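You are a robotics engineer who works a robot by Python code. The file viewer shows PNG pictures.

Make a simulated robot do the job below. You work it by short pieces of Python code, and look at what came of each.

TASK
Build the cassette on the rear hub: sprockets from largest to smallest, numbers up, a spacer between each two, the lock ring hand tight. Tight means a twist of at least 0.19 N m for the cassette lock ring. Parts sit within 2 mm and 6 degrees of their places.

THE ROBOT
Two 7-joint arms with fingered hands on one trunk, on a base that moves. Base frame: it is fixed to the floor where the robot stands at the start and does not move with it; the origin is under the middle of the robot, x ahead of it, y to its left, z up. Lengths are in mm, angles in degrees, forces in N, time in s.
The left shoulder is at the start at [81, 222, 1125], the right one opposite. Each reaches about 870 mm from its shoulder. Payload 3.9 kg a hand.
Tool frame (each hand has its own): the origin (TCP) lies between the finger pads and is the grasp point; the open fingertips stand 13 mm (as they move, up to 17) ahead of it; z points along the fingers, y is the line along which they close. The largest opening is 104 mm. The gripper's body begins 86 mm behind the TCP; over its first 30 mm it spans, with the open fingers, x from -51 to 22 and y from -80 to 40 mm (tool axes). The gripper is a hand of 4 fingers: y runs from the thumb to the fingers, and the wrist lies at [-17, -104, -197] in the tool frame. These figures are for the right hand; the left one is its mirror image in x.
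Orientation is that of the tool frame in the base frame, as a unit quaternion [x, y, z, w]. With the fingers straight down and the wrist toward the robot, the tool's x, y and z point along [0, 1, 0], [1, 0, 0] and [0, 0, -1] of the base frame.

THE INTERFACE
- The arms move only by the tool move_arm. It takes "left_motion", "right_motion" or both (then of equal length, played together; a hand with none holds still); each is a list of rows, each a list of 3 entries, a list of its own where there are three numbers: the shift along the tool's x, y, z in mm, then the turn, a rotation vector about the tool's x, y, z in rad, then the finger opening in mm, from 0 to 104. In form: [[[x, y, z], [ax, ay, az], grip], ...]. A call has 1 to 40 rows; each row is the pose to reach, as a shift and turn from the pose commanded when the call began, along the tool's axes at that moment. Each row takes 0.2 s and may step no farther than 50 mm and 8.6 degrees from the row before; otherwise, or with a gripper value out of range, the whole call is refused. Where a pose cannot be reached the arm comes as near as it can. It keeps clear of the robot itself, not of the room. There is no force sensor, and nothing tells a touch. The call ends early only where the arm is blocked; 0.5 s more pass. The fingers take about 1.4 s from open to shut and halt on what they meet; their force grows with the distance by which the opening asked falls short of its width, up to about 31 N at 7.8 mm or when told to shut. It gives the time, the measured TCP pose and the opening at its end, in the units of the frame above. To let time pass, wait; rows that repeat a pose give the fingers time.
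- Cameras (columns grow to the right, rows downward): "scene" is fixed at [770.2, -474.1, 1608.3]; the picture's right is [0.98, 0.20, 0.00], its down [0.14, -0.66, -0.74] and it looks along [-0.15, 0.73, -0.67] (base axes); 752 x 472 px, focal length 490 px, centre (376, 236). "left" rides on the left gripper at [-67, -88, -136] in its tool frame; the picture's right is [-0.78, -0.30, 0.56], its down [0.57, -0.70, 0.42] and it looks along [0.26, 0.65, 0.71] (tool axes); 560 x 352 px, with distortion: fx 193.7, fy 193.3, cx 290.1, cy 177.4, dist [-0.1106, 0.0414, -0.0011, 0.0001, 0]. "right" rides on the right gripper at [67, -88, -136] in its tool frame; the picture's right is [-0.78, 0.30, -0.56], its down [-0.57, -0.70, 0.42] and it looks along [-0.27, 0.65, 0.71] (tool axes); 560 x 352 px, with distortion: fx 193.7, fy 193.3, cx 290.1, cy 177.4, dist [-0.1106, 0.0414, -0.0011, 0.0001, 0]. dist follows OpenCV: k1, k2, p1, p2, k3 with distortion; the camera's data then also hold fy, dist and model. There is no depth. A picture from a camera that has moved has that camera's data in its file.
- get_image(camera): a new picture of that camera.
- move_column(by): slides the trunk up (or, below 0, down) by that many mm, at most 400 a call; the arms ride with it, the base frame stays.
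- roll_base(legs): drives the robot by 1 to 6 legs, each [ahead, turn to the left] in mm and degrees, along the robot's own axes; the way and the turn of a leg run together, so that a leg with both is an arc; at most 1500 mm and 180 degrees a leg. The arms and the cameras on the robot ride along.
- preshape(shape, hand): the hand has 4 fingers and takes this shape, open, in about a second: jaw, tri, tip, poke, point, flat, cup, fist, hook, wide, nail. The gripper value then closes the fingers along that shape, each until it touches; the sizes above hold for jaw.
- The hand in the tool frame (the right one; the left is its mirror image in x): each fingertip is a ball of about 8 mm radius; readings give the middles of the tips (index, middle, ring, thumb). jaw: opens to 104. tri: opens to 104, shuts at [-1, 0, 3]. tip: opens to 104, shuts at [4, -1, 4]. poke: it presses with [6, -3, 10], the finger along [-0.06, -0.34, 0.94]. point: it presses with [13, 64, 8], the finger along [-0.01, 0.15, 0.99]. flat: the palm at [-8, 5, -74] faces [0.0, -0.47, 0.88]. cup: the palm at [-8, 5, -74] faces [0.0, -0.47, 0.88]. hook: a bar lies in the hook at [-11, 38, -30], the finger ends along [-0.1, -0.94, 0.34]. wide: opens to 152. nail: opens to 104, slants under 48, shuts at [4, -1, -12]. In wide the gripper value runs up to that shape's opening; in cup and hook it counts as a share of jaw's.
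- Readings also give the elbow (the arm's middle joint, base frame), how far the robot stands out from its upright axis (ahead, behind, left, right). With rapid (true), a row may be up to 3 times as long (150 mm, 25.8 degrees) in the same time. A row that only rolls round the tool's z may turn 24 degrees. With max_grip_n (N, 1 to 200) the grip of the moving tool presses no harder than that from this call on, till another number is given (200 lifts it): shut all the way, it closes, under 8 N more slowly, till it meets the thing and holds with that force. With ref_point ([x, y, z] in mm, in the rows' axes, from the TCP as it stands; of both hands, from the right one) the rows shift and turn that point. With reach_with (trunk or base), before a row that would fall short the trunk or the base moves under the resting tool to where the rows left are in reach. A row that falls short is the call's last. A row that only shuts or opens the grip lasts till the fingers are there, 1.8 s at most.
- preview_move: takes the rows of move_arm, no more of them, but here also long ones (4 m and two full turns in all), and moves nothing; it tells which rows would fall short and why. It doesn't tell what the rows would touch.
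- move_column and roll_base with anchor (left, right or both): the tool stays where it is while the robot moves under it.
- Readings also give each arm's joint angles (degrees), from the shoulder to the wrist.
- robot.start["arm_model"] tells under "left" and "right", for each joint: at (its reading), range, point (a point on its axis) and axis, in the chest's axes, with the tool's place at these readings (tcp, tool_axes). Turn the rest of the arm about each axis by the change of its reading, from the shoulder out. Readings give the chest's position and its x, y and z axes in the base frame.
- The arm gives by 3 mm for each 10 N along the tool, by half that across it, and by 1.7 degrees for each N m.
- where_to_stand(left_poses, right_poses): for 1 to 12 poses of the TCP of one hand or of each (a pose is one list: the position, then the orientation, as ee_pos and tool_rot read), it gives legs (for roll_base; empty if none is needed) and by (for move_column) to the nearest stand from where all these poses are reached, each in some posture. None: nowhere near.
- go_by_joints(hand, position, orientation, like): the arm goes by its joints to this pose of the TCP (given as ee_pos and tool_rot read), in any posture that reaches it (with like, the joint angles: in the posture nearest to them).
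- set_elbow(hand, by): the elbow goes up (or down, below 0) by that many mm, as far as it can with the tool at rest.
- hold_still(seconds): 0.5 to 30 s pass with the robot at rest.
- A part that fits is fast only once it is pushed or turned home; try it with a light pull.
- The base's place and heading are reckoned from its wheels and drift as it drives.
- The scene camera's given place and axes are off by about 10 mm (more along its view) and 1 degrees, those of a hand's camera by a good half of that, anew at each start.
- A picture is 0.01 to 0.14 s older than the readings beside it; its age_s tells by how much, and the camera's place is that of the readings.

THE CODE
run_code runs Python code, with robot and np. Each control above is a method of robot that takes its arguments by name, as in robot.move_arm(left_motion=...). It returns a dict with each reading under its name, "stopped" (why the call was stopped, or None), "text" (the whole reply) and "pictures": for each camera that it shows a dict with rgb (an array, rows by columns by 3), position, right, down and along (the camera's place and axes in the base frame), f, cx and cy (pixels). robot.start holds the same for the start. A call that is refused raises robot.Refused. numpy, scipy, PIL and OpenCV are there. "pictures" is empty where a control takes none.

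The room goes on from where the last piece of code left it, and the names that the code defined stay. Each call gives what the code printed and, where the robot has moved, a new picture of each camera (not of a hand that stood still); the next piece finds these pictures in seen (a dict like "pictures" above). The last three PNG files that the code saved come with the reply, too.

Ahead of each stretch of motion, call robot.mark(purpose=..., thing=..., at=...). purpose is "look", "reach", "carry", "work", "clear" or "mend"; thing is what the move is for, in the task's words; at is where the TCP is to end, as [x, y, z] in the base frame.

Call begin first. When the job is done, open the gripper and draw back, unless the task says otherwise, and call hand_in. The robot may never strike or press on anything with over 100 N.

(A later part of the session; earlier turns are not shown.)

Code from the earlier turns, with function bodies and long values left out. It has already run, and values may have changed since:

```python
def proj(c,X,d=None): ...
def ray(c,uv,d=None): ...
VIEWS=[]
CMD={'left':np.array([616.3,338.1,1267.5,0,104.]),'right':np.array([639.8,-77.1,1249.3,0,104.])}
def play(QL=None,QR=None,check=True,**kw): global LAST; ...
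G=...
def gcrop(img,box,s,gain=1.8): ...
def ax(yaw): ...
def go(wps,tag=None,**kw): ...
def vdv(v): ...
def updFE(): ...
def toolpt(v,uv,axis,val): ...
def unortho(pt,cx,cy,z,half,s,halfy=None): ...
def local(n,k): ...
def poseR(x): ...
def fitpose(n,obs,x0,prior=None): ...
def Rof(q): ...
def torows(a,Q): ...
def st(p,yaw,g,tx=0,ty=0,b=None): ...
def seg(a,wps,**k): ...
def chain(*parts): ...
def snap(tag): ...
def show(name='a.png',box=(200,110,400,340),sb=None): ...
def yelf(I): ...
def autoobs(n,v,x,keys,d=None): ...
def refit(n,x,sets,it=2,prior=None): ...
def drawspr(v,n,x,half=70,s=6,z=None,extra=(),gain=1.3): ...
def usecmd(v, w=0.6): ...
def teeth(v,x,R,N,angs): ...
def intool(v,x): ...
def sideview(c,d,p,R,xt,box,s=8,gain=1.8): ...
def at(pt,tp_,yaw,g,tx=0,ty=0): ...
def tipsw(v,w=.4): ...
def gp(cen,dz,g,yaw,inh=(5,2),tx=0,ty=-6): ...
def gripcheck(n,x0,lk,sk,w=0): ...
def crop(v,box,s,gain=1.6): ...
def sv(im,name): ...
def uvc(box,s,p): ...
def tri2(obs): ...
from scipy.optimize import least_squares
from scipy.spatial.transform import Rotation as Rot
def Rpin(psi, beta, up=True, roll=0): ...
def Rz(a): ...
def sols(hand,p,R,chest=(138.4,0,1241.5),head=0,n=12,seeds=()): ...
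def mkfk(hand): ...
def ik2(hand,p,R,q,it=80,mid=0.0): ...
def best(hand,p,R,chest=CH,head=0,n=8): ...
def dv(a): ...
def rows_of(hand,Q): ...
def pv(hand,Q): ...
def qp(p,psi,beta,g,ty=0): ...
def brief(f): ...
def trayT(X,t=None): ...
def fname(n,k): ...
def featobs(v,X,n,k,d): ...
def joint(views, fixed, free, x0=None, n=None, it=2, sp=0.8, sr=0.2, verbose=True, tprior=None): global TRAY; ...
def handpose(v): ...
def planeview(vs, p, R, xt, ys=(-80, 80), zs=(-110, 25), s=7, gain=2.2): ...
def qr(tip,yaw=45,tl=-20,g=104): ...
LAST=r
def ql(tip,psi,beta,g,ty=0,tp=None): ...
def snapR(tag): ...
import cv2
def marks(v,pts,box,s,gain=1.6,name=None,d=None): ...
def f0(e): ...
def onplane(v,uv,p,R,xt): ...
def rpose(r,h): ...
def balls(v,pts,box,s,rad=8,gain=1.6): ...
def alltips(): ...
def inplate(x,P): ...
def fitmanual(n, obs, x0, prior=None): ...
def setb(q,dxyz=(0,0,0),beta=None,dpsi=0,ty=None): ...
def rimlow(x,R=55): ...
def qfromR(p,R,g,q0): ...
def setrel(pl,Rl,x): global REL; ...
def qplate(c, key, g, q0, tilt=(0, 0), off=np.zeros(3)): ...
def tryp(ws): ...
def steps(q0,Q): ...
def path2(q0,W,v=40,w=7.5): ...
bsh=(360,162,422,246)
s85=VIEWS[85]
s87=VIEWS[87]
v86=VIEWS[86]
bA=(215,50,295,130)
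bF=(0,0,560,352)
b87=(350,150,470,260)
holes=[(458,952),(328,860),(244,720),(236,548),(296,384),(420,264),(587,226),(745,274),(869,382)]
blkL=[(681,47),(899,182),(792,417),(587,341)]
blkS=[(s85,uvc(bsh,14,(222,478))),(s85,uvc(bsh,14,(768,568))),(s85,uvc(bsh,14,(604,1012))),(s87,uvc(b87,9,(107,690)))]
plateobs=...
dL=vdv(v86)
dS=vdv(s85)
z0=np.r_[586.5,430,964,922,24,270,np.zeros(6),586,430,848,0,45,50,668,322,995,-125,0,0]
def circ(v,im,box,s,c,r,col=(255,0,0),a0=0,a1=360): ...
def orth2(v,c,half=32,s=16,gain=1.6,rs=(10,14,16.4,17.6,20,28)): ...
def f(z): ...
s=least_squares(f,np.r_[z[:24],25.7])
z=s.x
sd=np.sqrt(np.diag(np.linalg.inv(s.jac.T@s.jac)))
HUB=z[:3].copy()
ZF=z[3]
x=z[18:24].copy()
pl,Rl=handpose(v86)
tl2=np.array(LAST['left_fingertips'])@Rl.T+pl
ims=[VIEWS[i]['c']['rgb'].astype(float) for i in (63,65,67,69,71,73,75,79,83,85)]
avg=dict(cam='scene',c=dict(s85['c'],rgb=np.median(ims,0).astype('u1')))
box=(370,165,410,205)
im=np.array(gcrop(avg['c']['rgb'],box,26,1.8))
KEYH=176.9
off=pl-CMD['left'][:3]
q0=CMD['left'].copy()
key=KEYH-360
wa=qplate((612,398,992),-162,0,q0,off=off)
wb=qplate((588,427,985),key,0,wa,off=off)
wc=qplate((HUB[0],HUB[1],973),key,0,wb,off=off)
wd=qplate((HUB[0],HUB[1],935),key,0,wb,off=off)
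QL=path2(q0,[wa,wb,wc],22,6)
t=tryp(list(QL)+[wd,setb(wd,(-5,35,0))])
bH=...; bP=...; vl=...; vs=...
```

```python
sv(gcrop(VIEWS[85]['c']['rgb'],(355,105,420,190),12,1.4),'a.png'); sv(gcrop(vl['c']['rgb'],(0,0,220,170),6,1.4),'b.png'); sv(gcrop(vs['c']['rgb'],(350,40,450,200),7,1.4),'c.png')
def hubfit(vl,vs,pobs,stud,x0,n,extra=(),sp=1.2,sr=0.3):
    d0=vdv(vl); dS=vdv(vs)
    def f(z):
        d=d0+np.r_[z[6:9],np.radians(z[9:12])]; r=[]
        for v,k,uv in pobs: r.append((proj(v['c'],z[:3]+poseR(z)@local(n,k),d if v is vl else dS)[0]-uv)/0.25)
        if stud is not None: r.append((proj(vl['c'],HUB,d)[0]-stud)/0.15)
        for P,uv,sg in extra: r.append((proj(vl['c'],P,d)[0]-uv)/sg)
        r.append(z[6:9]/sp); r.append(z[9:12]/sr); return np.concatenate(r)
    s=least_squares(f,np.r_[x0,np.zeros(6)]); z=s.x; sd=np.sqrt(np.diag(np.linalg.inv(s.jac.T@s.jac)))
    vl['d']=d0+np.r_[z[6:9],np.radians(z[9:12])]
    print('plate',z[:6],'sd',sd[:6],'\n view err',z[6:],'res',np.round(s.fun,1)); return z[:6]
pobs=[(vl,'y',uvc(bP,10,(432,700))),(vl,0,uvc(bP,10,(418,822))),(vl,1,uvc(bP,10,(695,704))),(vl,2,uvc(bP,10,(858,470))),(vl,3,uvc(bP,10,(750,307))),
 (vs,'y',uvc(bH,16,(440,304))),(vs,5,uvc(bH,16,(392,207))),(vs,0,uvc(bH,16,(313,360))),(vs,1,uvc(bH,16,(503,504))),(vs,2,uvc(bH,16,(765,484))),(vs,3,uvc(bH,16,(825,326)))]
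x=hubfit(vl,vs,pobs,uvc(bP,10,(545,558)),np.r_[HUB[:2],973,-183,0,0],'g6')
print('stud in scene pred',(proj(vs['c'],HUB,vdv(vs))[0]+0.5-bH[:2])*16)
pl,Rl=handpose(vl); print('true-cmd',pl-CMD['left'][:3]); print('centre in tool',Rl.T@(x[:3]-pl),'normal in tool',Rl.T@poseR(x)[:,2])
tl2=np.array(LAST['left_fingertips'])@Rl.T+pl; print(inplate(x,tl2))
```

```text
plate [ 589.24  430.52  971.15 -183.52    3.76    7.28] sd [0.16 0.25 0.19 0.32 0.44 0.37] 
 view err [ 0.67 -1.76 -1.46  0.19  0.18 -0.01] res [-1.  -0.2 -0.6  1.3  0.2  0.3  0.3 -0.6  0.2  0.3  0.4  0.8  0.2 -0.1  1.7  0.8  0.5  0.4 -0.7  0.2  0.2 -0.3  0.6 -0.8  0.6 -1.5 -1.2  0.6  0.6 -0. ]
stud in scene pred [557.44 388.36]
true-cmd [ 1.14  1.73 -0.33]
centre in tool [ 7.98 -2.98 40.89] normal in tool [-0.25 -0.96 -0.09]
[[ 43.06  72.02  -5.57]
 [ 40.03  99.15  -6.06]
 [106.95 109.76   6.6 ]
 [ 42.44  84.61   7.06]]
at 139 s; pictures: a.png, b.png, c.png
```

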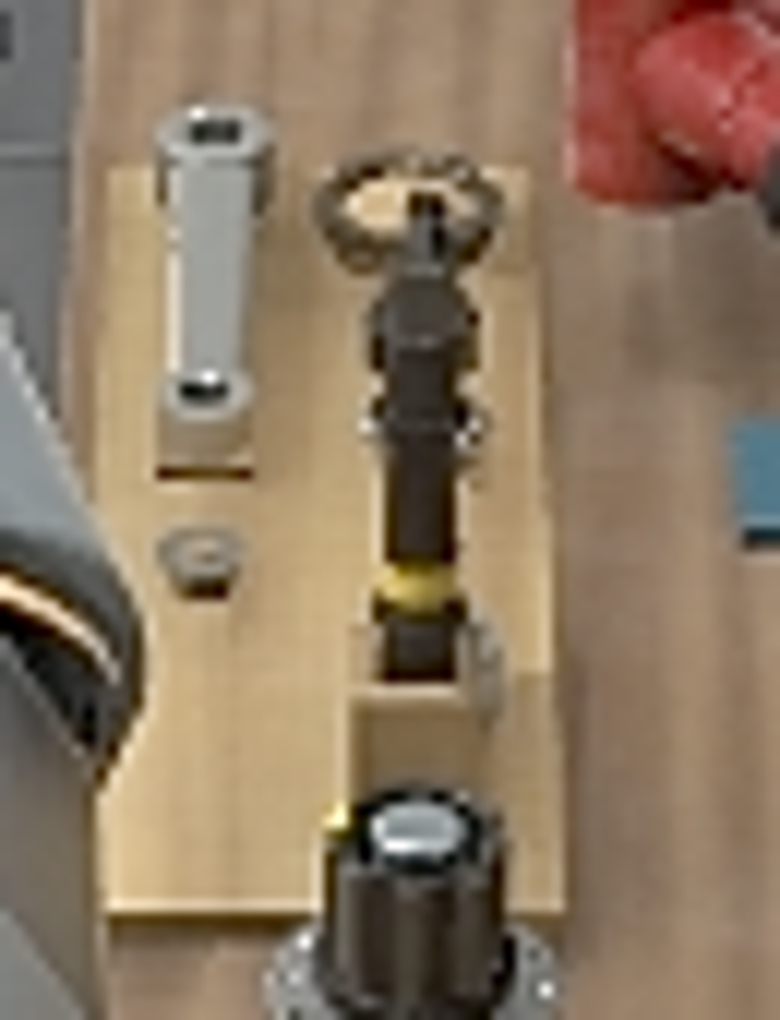

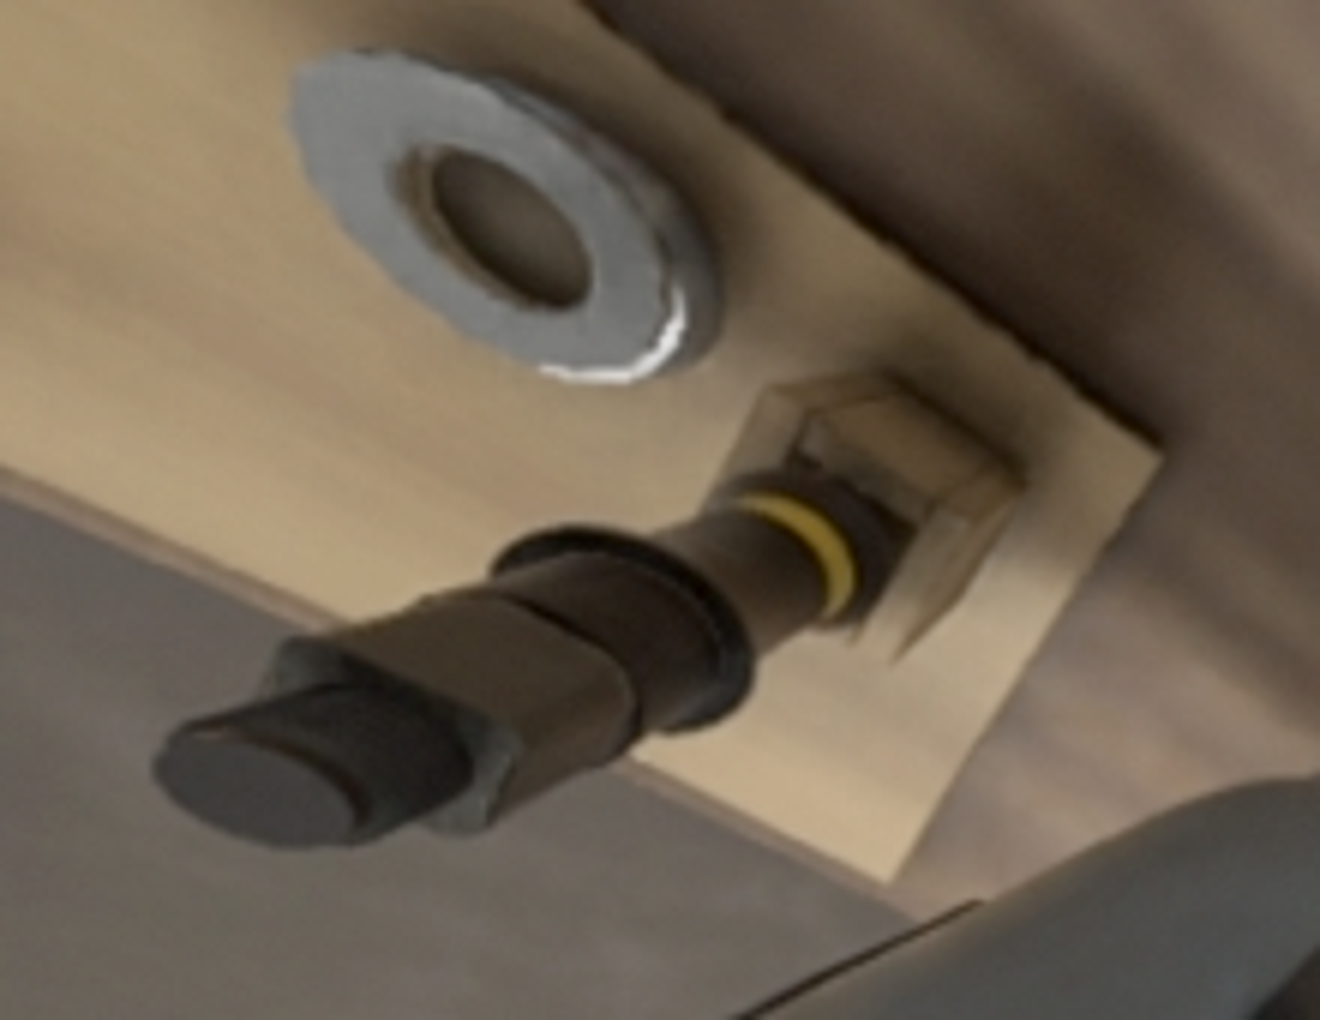

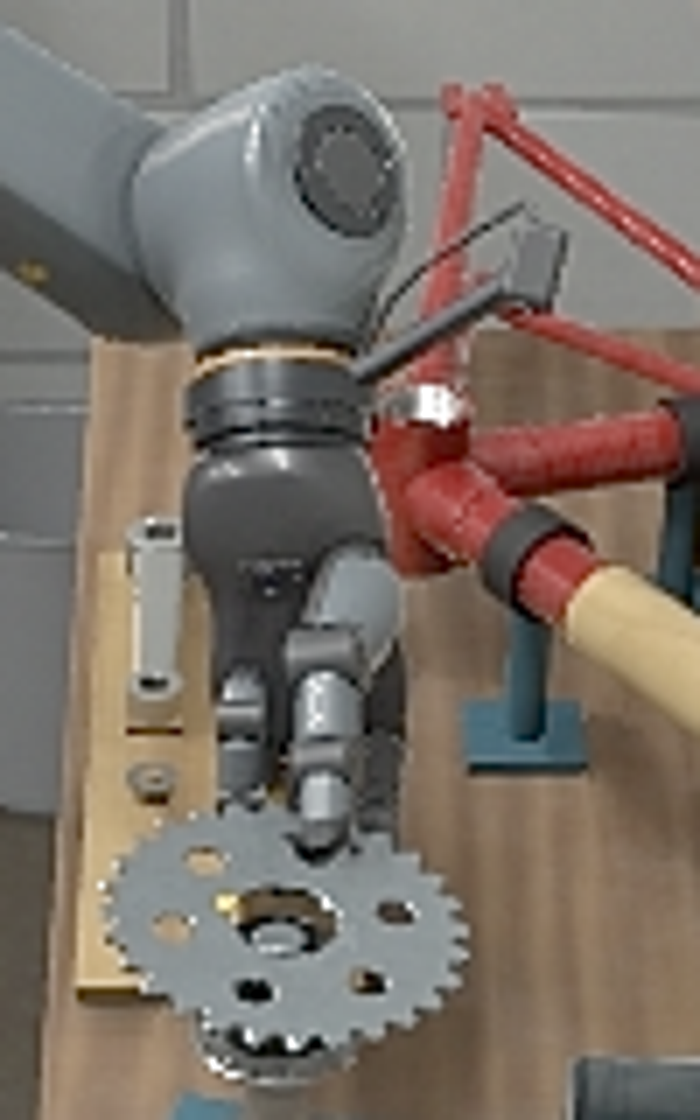

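```python
def tri3(obs):
    A=np.zeros((3,3)); b=np.zeros(3); L=[]
    for v,uv in obs:
        o,d_=ray(v['c'],uv,v.get('d',vdv(v))); o=np.ravel(o); d_=np.ravel(d_)/np.linalg.norm(d_); P=np.eye(3)-np.outer(d_,d_); A+=P; b+=P@o; L.append((o,P))
    X=np.linalg.solve(A,b); return X,[round(float(np.linalg.norm(P@(X-o))),1) for o,P in L]
b1=(355,105,420,190); b2=(0,0,220,170)
for nm,ps,pl_ in (('top',(428,200),(258,790)),('yellow',(418,580),(775,570)),('tray corner',(565,912),(1163,455)),('tray corner2',(103,912),(890,883))):
    X,res=tri3([(s85,uvc(b1,12,ps)),(vl,uvc(b2,6,pl_))]); print(nm,X,res,'in tool now',Rl.T@(X-pl),'at the seat',Rl.T@(X-pl+[0,0,37]))
# hand outline from the scene picture: back of the hand (tool points) at the seat height
for nm,t in (('MCP back',(10,41,-76)),('PIP back',(11,54,-29)),('palm back 1',(10,22,-110)),('palm back 2',(10,0,-130)),('flange',(17,-35,-170)),('wrist',(17,-104,-197)),('camera',(-67,-88,-136))):
    print(nm,pl+Rl@np.array(t)-[0,0,37])
```

```text
top [551.75 615.47 988.12] [0.3, 0.3] in tool now [  24.92   10.74 -147.32] at the seat [  20.13  -25.39 -153.72]
yellow [550.94 614.93 897.07] [0.2, 0.2] in tool now [  37.58   99.45 -131.14] at the seat [  32.78   63.32 -137.54]
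tray corner [590.05 593.71 829.83] [0.5, 0.5] in tool now [  9.73 165.45 -94.13] at the seat [   4.94  129.33 -100.53]
tray corner2 [488.43 570.79 832.13] [2.5, 2.5] in tool now [111.93 147.76 -84.14] at the seat [107.14 111.63 -90.54]
MCP back [578.25 552.8  911.17]
PIP back [584.25 509.17 890.21]
palm back 1 [572.13 582.51 935.6 ]
palm back 2 [567.35 597.97 960.54]
flange [ 551.85  629.9  1000.73]
wrist [ 541.07  643.46 1072.77]
camera [ 632.94  594.9  1057.48]
at 139 s; pictures: none, as the robot has not moved
```

```python
SP=np.array([551.5,615.3,988.1])
AXW=np.array([17,-104,-197.]); AXD=np.array([0,0.602,0.7985])
def drawhand(vs,p,R,box,s):
    im=np.array(gcrop(vs['c']['rgb'],box,s,1.8)); u=np.array([1,0,0.]); w=np.cross(AXD,u)
    for a,r_,col in ((0,38,(255,0,0)),(40,31,(255,255,0)),(60,31,(0,255,0)),(80,31,(0,255,255)),(100,31,(255,0,255))):
        th=np.linspace(0,2*np.pi,60); P=AXW+a*AXD+r_*(np.outer(np.cos(th),u)+np.outer(np.sin(th),w))
        uv=proj(vs['c'],P@R.T+p,vdv(vs)); cv2.polylines(im,[((uv+0.5-box[:2])*s).astype(np.int32)],True,col,1)
    for xx in (-15,45):
        P=np.array([[xx,41,-76],[xx,35,-92],[xx,-20,-122],[xx,-40,-140]]); uv=proj(vs['c'],P@R.T+p,vdv(vs)); cv2.polylines(im,[((uv+0.5-box[:2])*s).astype(np.int32)],False,(255,128,0),1)
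    return im
p85,R85=handpose(VIEWS[84]); p87,R87=handpose(VIEWS[86])
sv(drawhand(VIEWS[85],p85,R85,(350,230,480,400),6),'a.png'); sv(drawhand(VIEWS[87],p87,R87,(290,70,430,220),7),'b.png')
v=VIEWS[61]; p_,R_=handpose(VIEWS[60]); sv(drawhand(v,p_,R_,(390,240,545,430),6),'c.png')
```

```text
at 139 s; pictures: a.png, b.png, c.png
```

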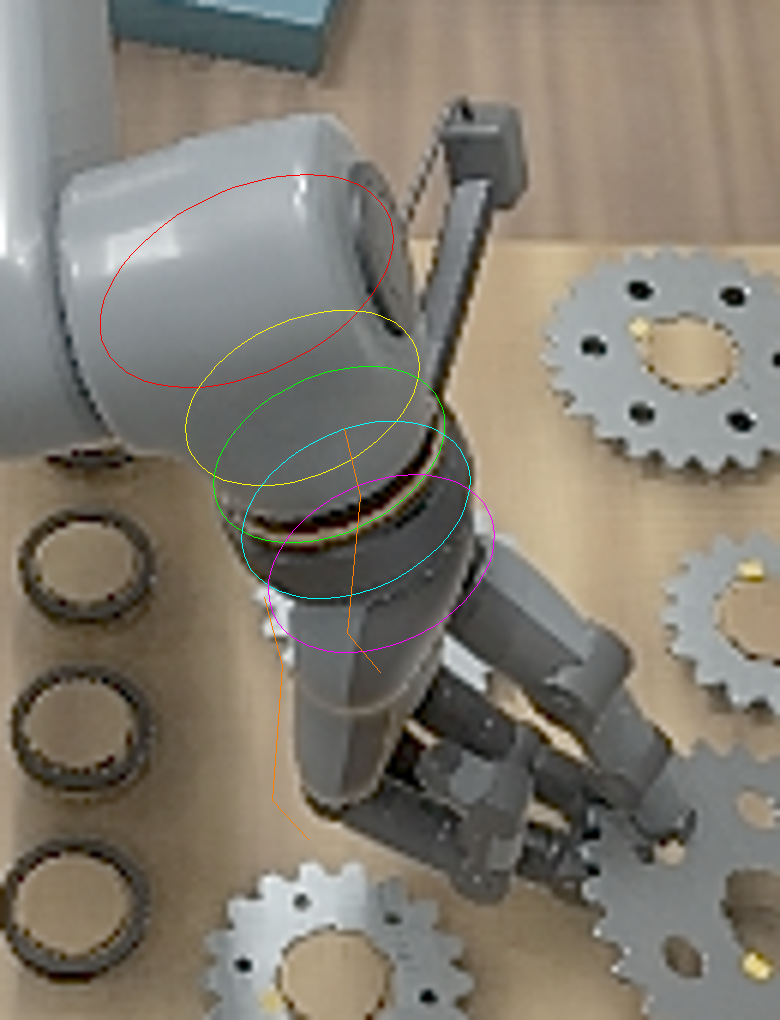

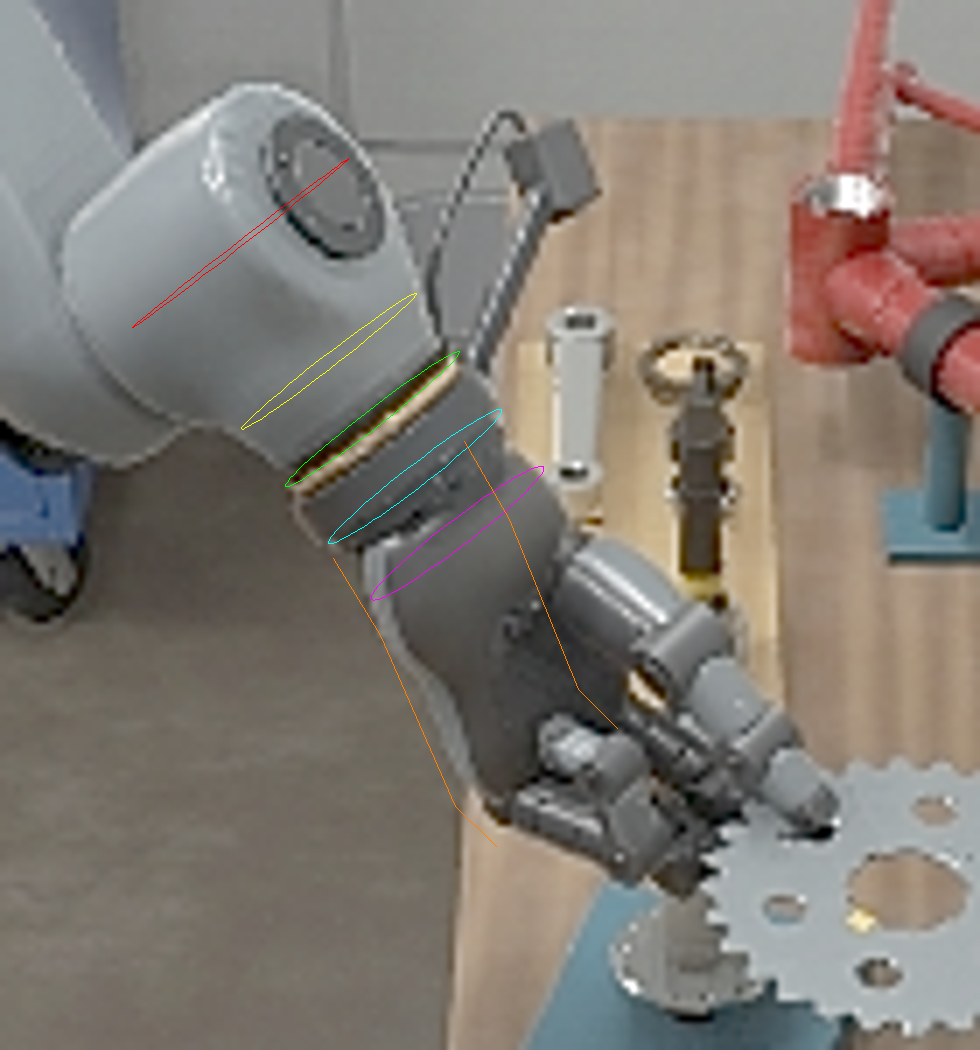

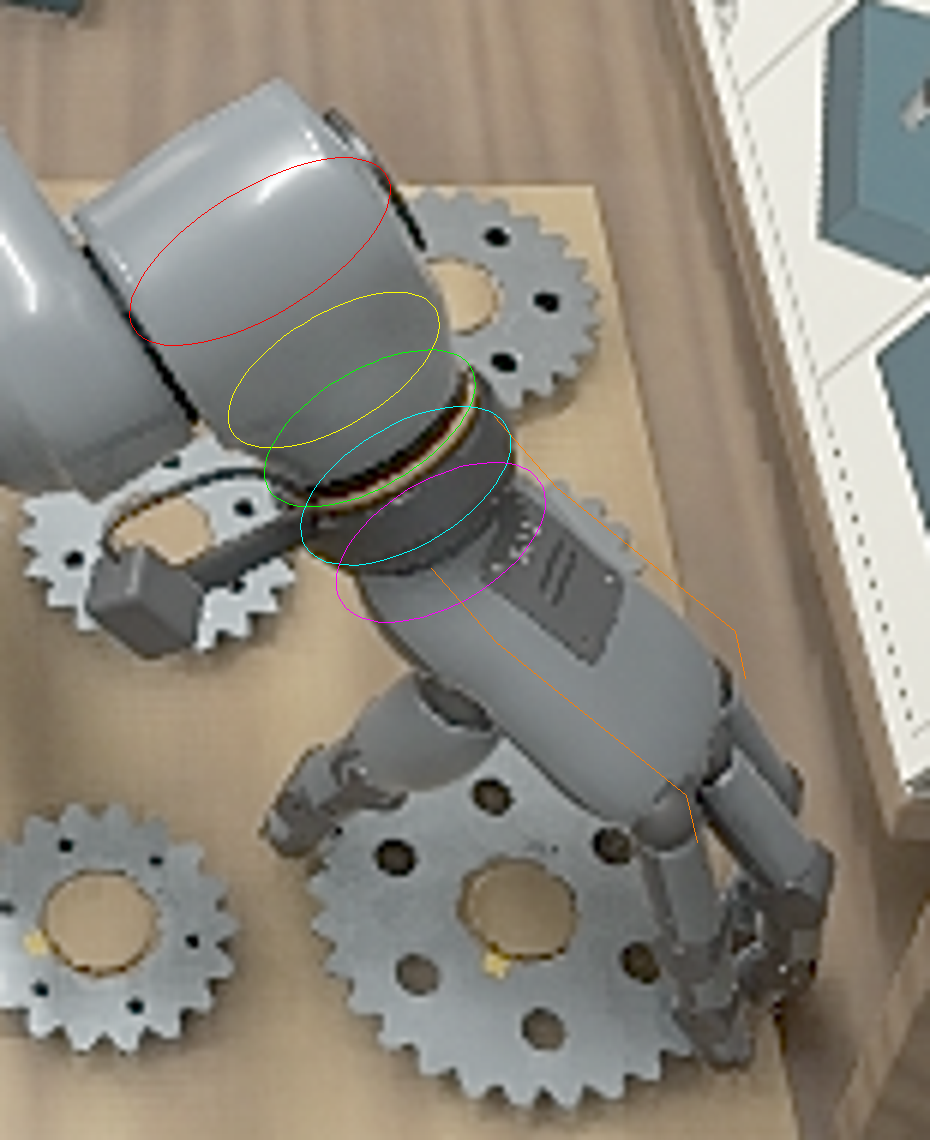

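```python
def spclear(p,R):
    best_=1e9
    for dz,rs in ((0,5),(-12,11),(-25,11),(-45,12),(-70,10)):
        t=R.T@(SP+[0,0,dz]-p); a=(t-AXW)@AXD; rho=np.linalg.norm(t-AXW-a*AXD)
        rc=42 if a<45 else 33
        d1=np.hypot(max(rho-rc,0),max(a-88,0,-45-a))
        L=np.array([[41,-76],[35,-92],[-20,-122],[-40,-140.]]); d2=1e9
        for A_,B_ in zip(L,L[1:]):
            s_=np.clip((t[1:]-A_)@(B_-A_)/((B_-A_)@(B_-A_)),0,1); d2=min(d2,np.linalg.norm(t[1:]-A_-s_*(B_-A_)))
        d2=np.hypot(d2,max(t[0]-45,-20-t[0],0))
        best_=min(best_,min(d1,d2)-rs)
    return best_
setrel(pl,Rl,x); off=pl-CMD['left'][:3]; q0=CMD['left'].copy()
print('now',spclear(pl,Rl))
for tilt in ((0,0),(3,0)):
  for zz in (969,960,955,950,945,940,936):
    q=qplate((HUB[0],HUB[1],zz),key,0,q0,tilt=tilt,off=off); print(tilt,zz,np.round(q,1),round(spclear(q[:3]+off,Rof(q)),1))
```

```text
now 29.5957648922643
(0, 0) 969 [ 588.7  468.4  972.2 -276.1    0.    82.1  -21. ] 13.4
(0, 0) 960 [ 588.7  468.4  963.2 -276.1    0.    82.1  -21. ] 5.4
(0, 0) 955 [ 588.7  468.4  958.2 -276.1    0.    82.1  -21. ] 1.8
(0, 0) 950 [ 588.7  468.4  953.2 -276.1    0.    82.1  -21. ] -1.6
(0, 0) 945 [ 588.7  468.4  948.2 -276.1    0.    82.1  -21. ] -4.9
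(0, 0) 940 [ 588.7  468.4  943.2 -276.1    0.    82.1  -21. ] -6.3
(0, 0) 936 [ 588.7  468.4  939.2 -276.1    0.    82.1  -21. ] -8.9
(3, 0) 969 [ 588.7  468.2  974.4 -276.5    0.    79.   -20.9] 22.8
(3, 0) 960 [ 588.7  468.2  965.4 -276.5    0.    79.   -20.9] 14.6
(3, 0) 955 [ 588.7  468.2  960.4 -276.5    0.    79.   -20.9] 10.2
(3, 0) 950 [ 588.7  468.2  955.4 -276.5    0.    79.   -20.9] 6.3
(3, 0) 945 [ 588.7  468.2  950.4 -276.5    0.    79.   -20.9] 3.0
(3, 0) 940 [ 588.7  468.2  945.4 -276.5    0.    79.   -20.9] -0.1
(3, 0) 936 [ 588.7  468.2  941.4 -276.5    0.    79.   -20.9] -2.6
at 139 s; pictures: none, as the robot has not moved
```

```python
q1=qplate((HUB[0],HUB[1]+0.3,970),key,0,q0,tilt=(1.5,0.5),off=off)
QL=path2(q0,[q1],5,2.5); print(len(QL),np.round(q1,1))
r=play(QL); print(r['left_joint angles'])
snap('hover6b'); vl,vs=VIEWS[-2:]; usecmd(vl,0.6)
sv(gcrop(vl['c']['rgb'],bP,10,1.4),'a.png'); sv(gcrop(vs['c']['rgb'],bH,16,1.4),'b.png')
```

```text
5 [ 588.7  468.6  974.3 -275.9    0.    80.7  -20.2]
t 140.6 stopped None cmd [ 588.74  468.57  974.26 -275.88    0.     80.66  -20.23] d [ 0.46  0.83 -1.26] yaw 33.94 tilt [  8.15 -56.29] grip 6.2
[32.8, 100.7, -81.9, 74.5, -7.0, 69.3, -147.8]
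views 90 91 cam-cmd [-0.99  1.02 -0.85] rot err [-0.03  0.1   0.05] tips [[-7.9, 10.5, 2.8], [11.3, 6.2, 1.6], [30.2, -5.5, -63.9], [-2.2, -3.7, -0.9]]
at 141 s; pictures: scene, left, a.png, b.png
```

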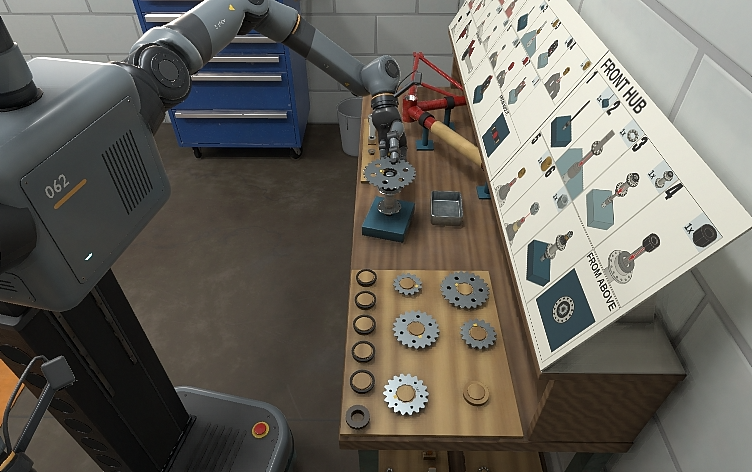

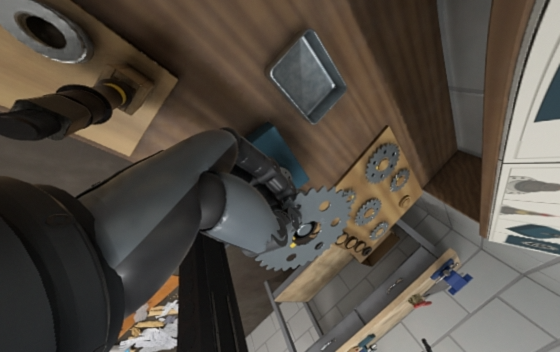

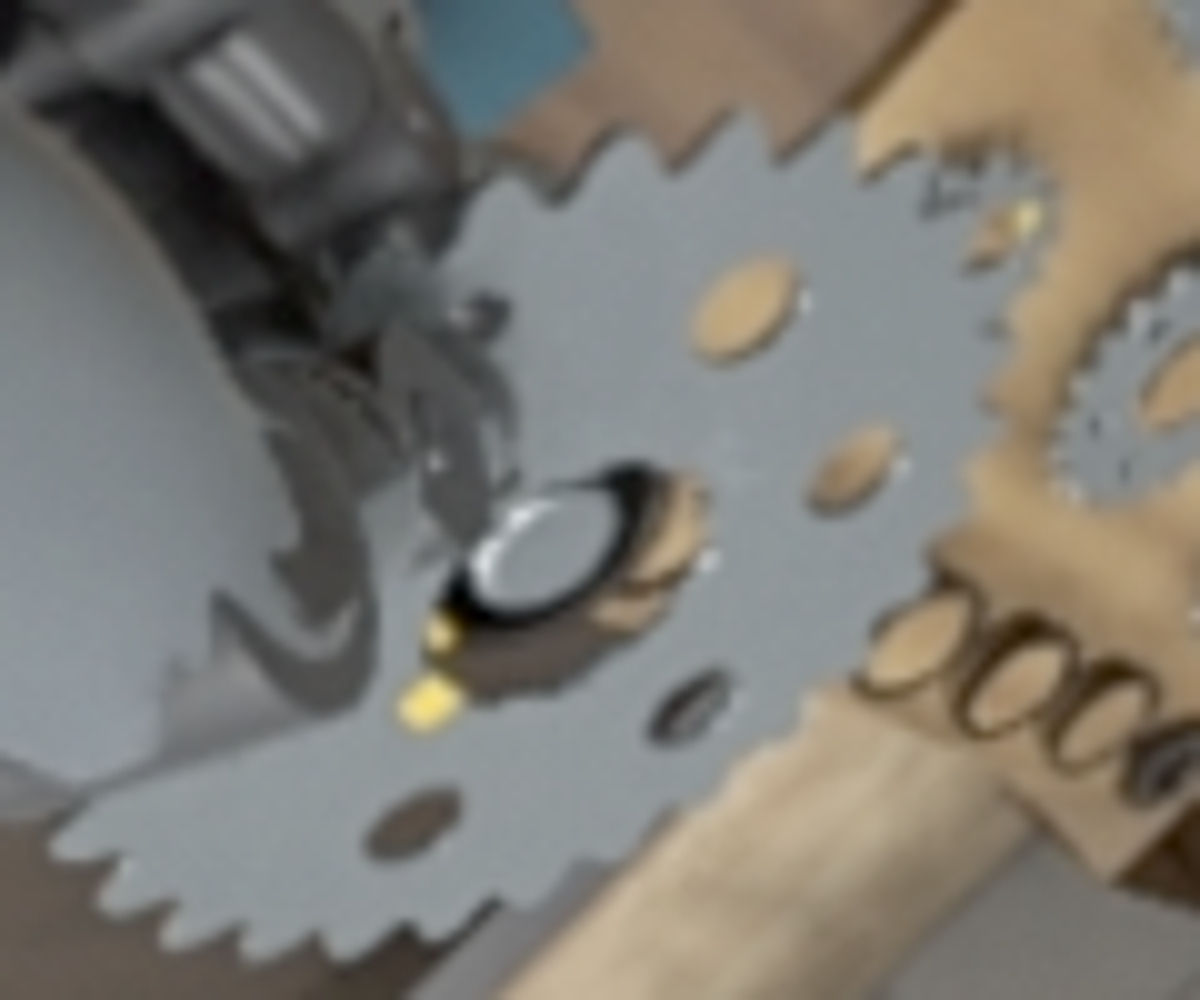

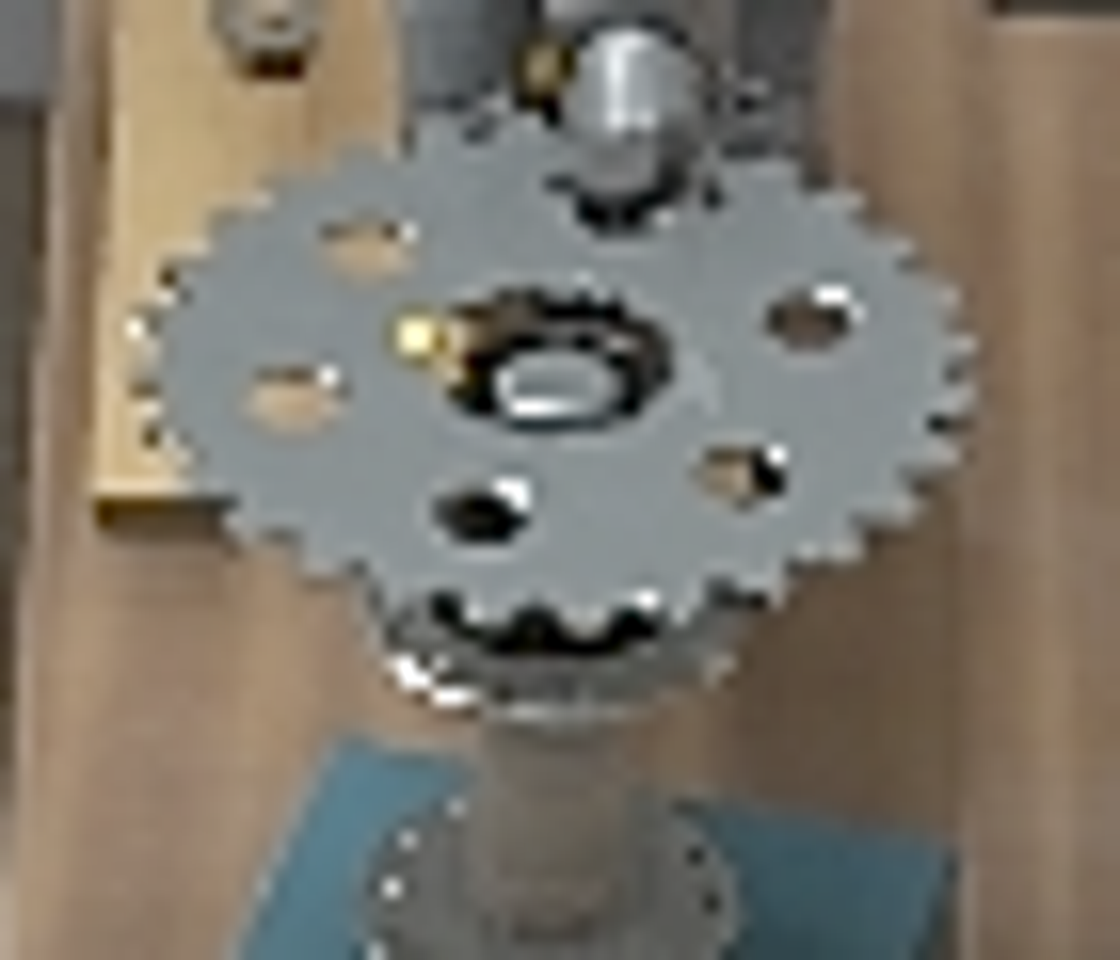

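```python
pobs=[(vl,'y',uvc(bP,10,(431,703))),(vl,0,uvc(bP,10,(416,824))),(vl,1,uvc(bP,10,(693,706))),(vl,2,uvc(bP,10,(856,471))),(vl,3,uvc(bP,10,(748,308))),
 (vs,'y',uvc(bH,16,(420,337))),(vs,5,uvc(bH,16,(368,247))),(vs,0,uvc(bH,16,(292,398))),(vs,1,uvc(bH,16,(483,514))),(vs,2,uvc(bH,16,(742,477))),(vs,3,uvc(bH,16,(809,319)))]
x=hubfit(vl,vs,pobs,uvc(bP,10,(549,556)),np.r_[HUB[:2],970,-183,0,0],'g6')
pl,Rl=handpose(vl); print('true-cmd',pl-CMD['left'][:3]); print('centre in tool',Rl.T@(x[:3]-pl),'normal in tool',Rl.T@poseR(x)[:,2])
def drawfit(v,x,n,box,s,gain=1.4):
    im=np.array(gcrop(v['c']['rgb'],box,s,gain)); d=v.get('d',vdv(v)); R=poseR(x)
    def pl_(P,col):
        uv=proj(v['c'],np.array(P),d); cv2.polylines(im,[(((uv+0.5-box[:2])*s)*16).astype(np.int32)],False,col,1,cv2.LINE_AA,4)
    A=np.linspace(0,360,73)
    for r_ in (16.4,RT[n]): pl_([x[:3]+R@(r_*dv(a)) for a in A],(255,0,0))
    if 'rh' in G[n]:
        for k in range(6): pl_([x[:3]+R@(local(n,k)+G[n]['hr']*dv(a)) for a in A],(255,0,0))
    pl_([x[:3]+R@(local(n,'y')+2*dv(a)) for a in A],(255,0,0))
    for r_ in (8.5,14,16.2): pl_([HUB+r_*dv(a) for a in A],(0,255,0))
    pl_([HUB+14*dv(KEYH),HUB+17.4*dv(KEYH)],(0,255,0))
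    return im
RT=dict(g6=58.3,g5=51,g4=44,g3=38.5,g2=34,g1=30)
sv(drawfit(vl,x,'g6',bP,10),'a.png'); sv(drawfit(vs,x,'g6',bH,16),'b.png')
```

```text
plate [ 587.07  428.32  969.52 -183.27    1.78    0.46] sd [0.16 0.25 0.19 0.32 0.43 0.36] 
 view err [ 0.74 -1.55 -0.91  0.17  0.12  0.13] res [-1.3 -0.2 -0.6  1.7 -0.   0.3 -0.1 -0.3  0.1  0.9  0.4  0.2  0.9  0.3  2.   0.5  1.2  0.9  1.3 -0.1  0.1  0.6  1.2 -1.6  0.6 -1.3 -0.8  0.6  0.4  0.4]
true-cmd [ 1.3   1.37 -0.73]
centre in tool [ 8.34 -3.09 40.97] normal in tool [-0.25 -0.96 -0.09]
at 141 s; pictures: a.png, b.png
```

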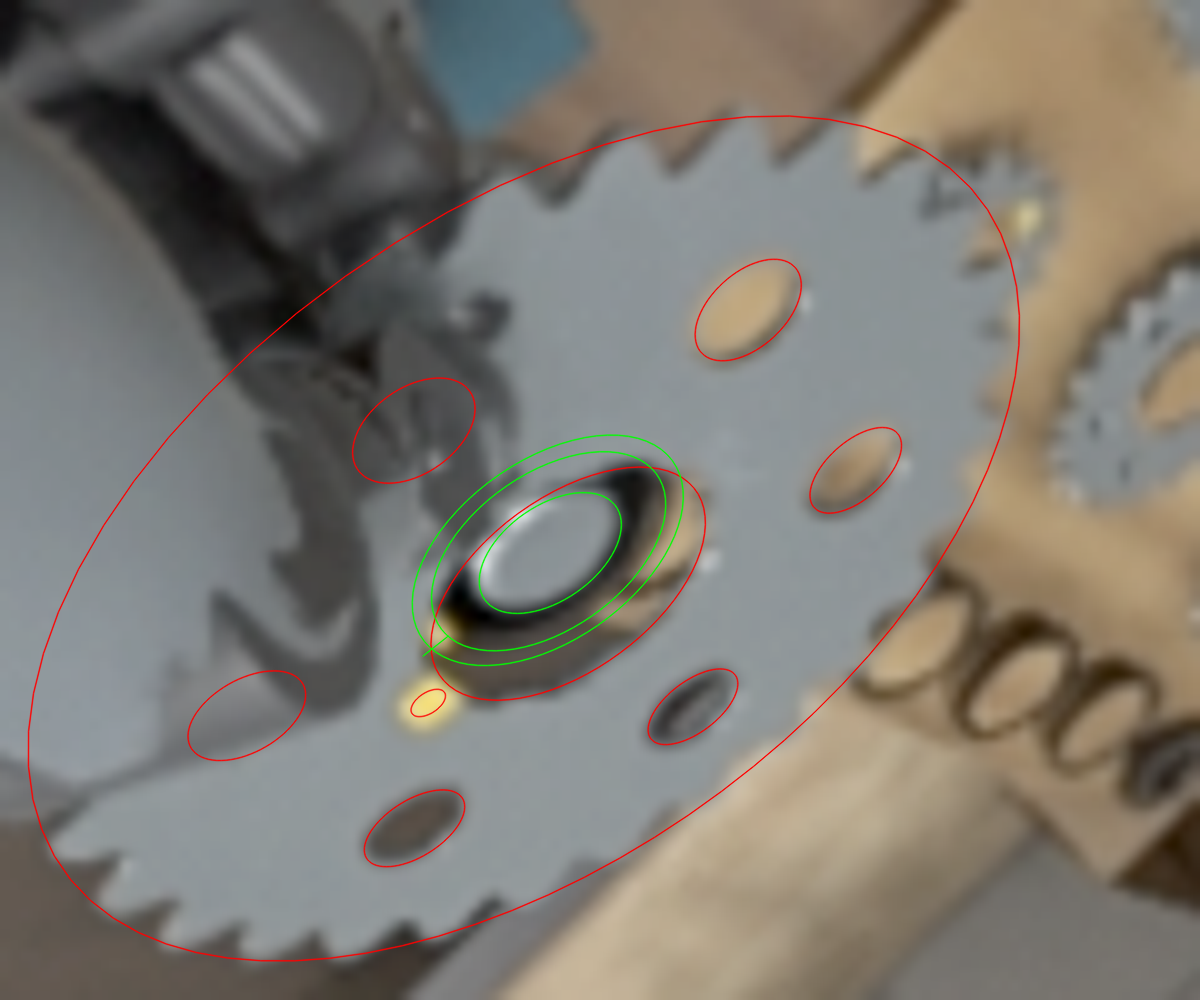

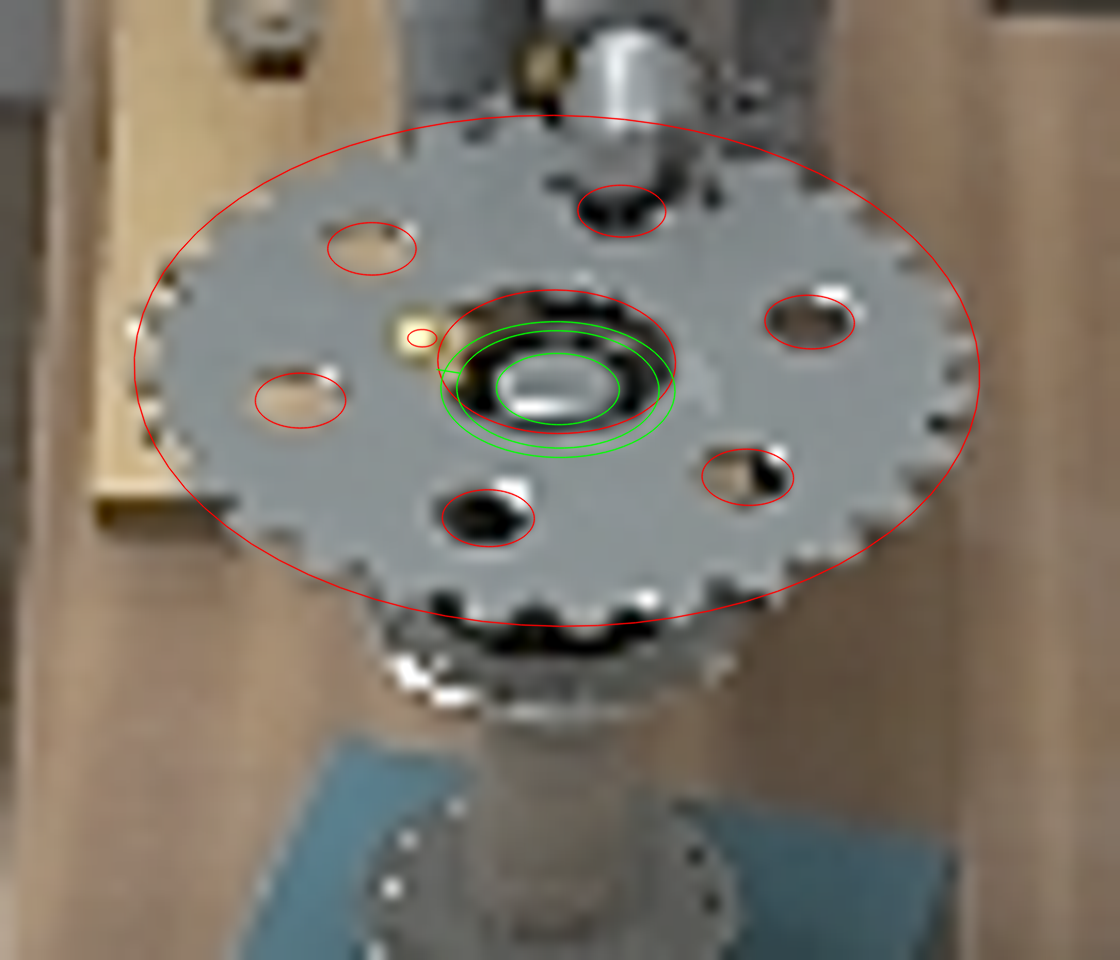

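```python
q0=CMD['left'].copy()
QL=np.array([setb(q0,(0.35,0.45,-2)),setb(q0,(0.35,0.45,-4)),setb(q0,(0.35,0.4,-6)),setb(q0,(0.35,0.3,-8)),setb(q0,(0.35,0.2,-10))])
r=play(QL)
snap('thread6'); vl,vs=VIEWS[-2:]; usecmd(vl,0.6)
sv(gcrop(vl['c']['rgb'],bP,10,1.4),'a.png'); sv(gcrop(vs['c']['rgb'],bH,16,1.4),'b.png')
```

```text
t 141.8 stopped None cmd [ 589.09  468.77  964.26 -275.88    0.     80.66  -20.23] d [-1.49  1.43  0.34] yaw 33.77 tilt [  8.31 -56.27] grip 6.4
views 92 93 cam-cmd [-1.85  0.83  0.11] rot err [ 0.03 -0.22  0.07] tips [[-7.9, 10.5, 2.8], [11.3, 6.2, 1.6], [30.2, -5.5, -63.9], [-2.2, -3.7, -0.9]]
at 142 s; pictures: scene, left, a.png, b.png
```

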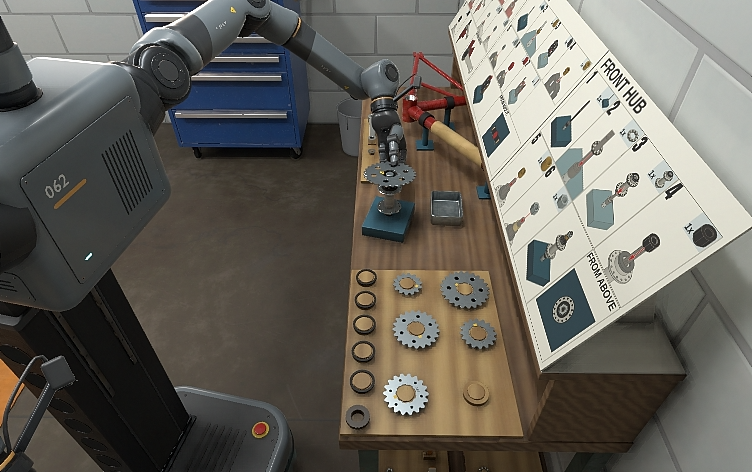

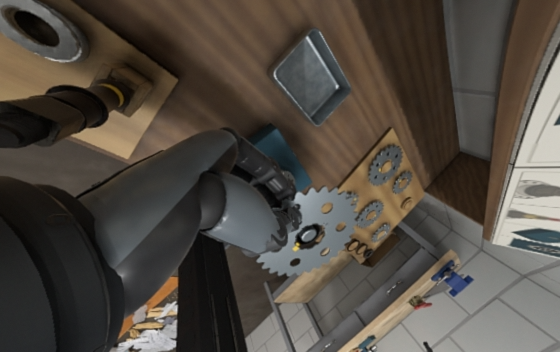

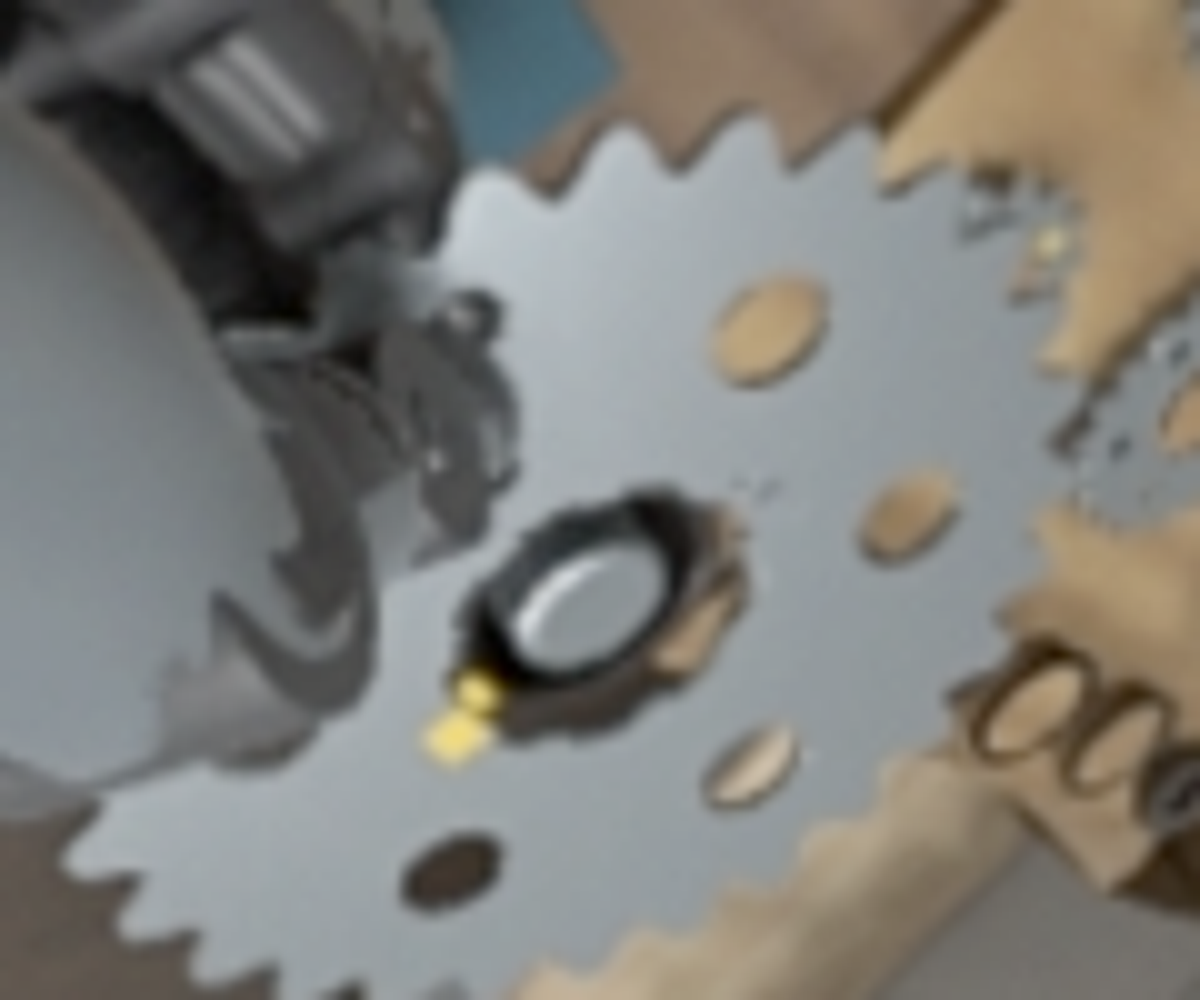

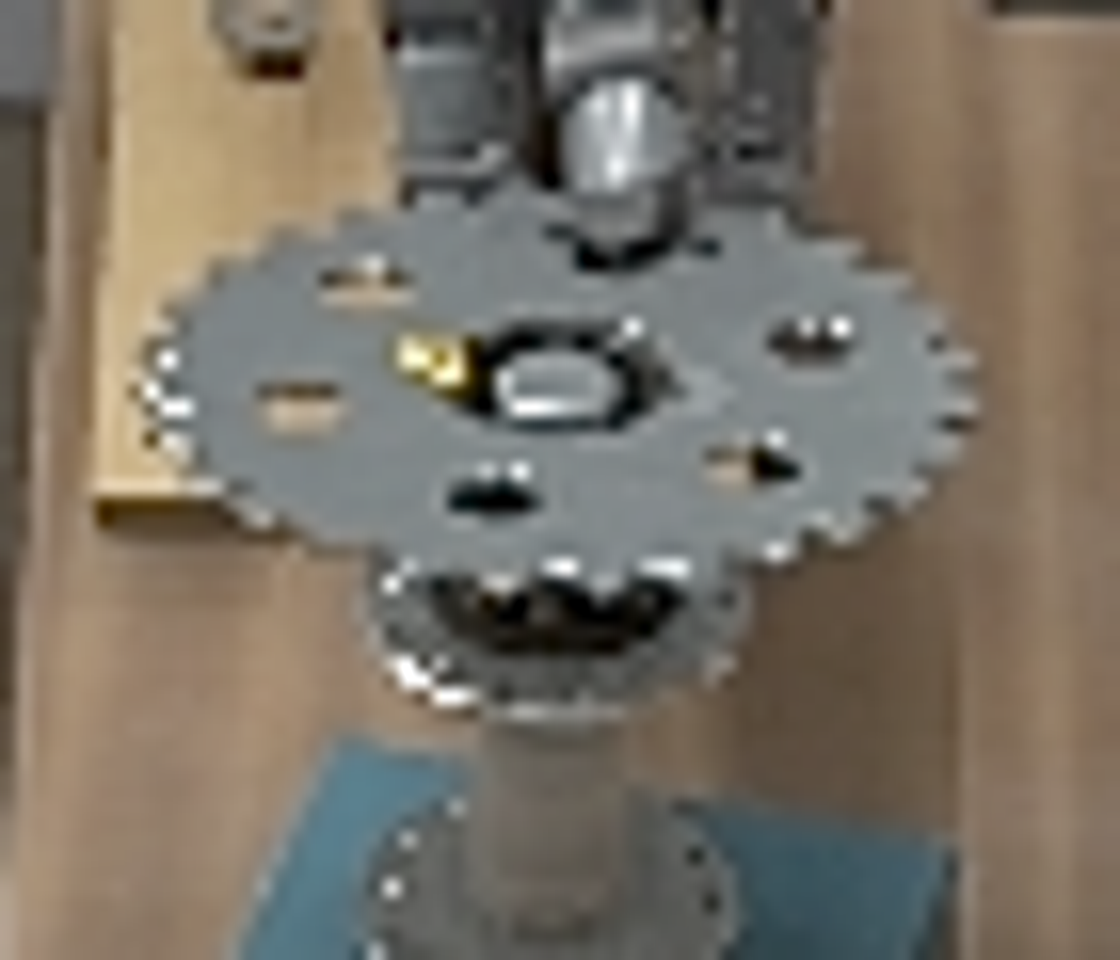

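```python
x_prev=x.copy()
pobs=[(vl,'y',uvc(bP,10,(457,737))),(vl,0,uvc(bP,10,(453,872))),(vl,1,uvc(bP,10,(752,767))),(vl,2,uvc(bP,10,(908,518))),(vl,3,uvc(bP,10,(770,330))),
 (vs,5,uvc(bH,16,(366,285))),(vs,0,uvc(bH,16,(302,405))),(vs,1,uvc(bH,16,(492,495))),(vs,2,uvc(bH,16,(750,466))),(vs,3,uvc(bH,16,(810,341)))]
x=hubfit(vl,vs,pobs,uvc(bP,10,(593,605)),np.r_[HUB[:2],967,-183,-8,0],'g6')
pl,Rl=handpose(vl); print('true-cmd',pl-CMD['left'][:3]); print('centre in tool',Rl.T@(x[:3]-pl),'normal in tool',Rl.T@poseR(x)[:,2])
for a in range(0,360,30): print(a, (x[:3]+poseR(x)@(16.8*dv(a-x[3])+[0,0,-2]))-HUB)
sv(drawfit(vl,x,'g6',(280,205,340,260),18),'a.png'); sv(drawfit(vs,x,'g6',(372,160,408,188),30),'b.png')
print(seen.keys()); sv(gcrop(vs['c']['rgb'],(440,0,752,380),4,1.0),'c.png')
```

```text
plate [ 587.1   428.66  967.09 -181.8    -6.65   -0.97] sd [0.16 0.27 0.2  0.33 0.43 0.37] 
 view err [ 0.74 -1.19 -1.89 -0.03  0.12  0.06] res [-0.7 -0.5 -0.4  1.5 -0.6  0.3  0.7 -0.6  0.4  0.   0.3  0.3  0.2  0.4  0.9  0.9  0.8 -0.3 -0.8  0.1  0.3 -0.5  0.6 -1.  -1.6 -0.1  0.4  0.2]
true-cmd [0.14 1.59 1.1 ]
centre in tool [ 6.36 -8.27 40.46] normal in tool [-0.24 -0.94 -0.23]
0 [16.63 -0.05  0.62]
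30 [14.39  8.29 -0.39]
60 [ 8.25 14.39 -1.21]
90 [-0.15 16.62 -1.61]
120 [-8.55 14.38 -1.49]
150 [-14.7    8.26  -0.88]
180 [-16.96  -0.08   0.05]
210 [-14.72  -8.42   1.06]
240 [ -8.58 -14.53   1.88]
270 [ -0.18 -16.75   2.28]
300 [  8.22 -14.51   2.16]
330 [14.37 -8.4   1.55]
dict_keys(['scene', 'right', 'left'])
at 142 s; pictures: a.png, b.png, c.png
```

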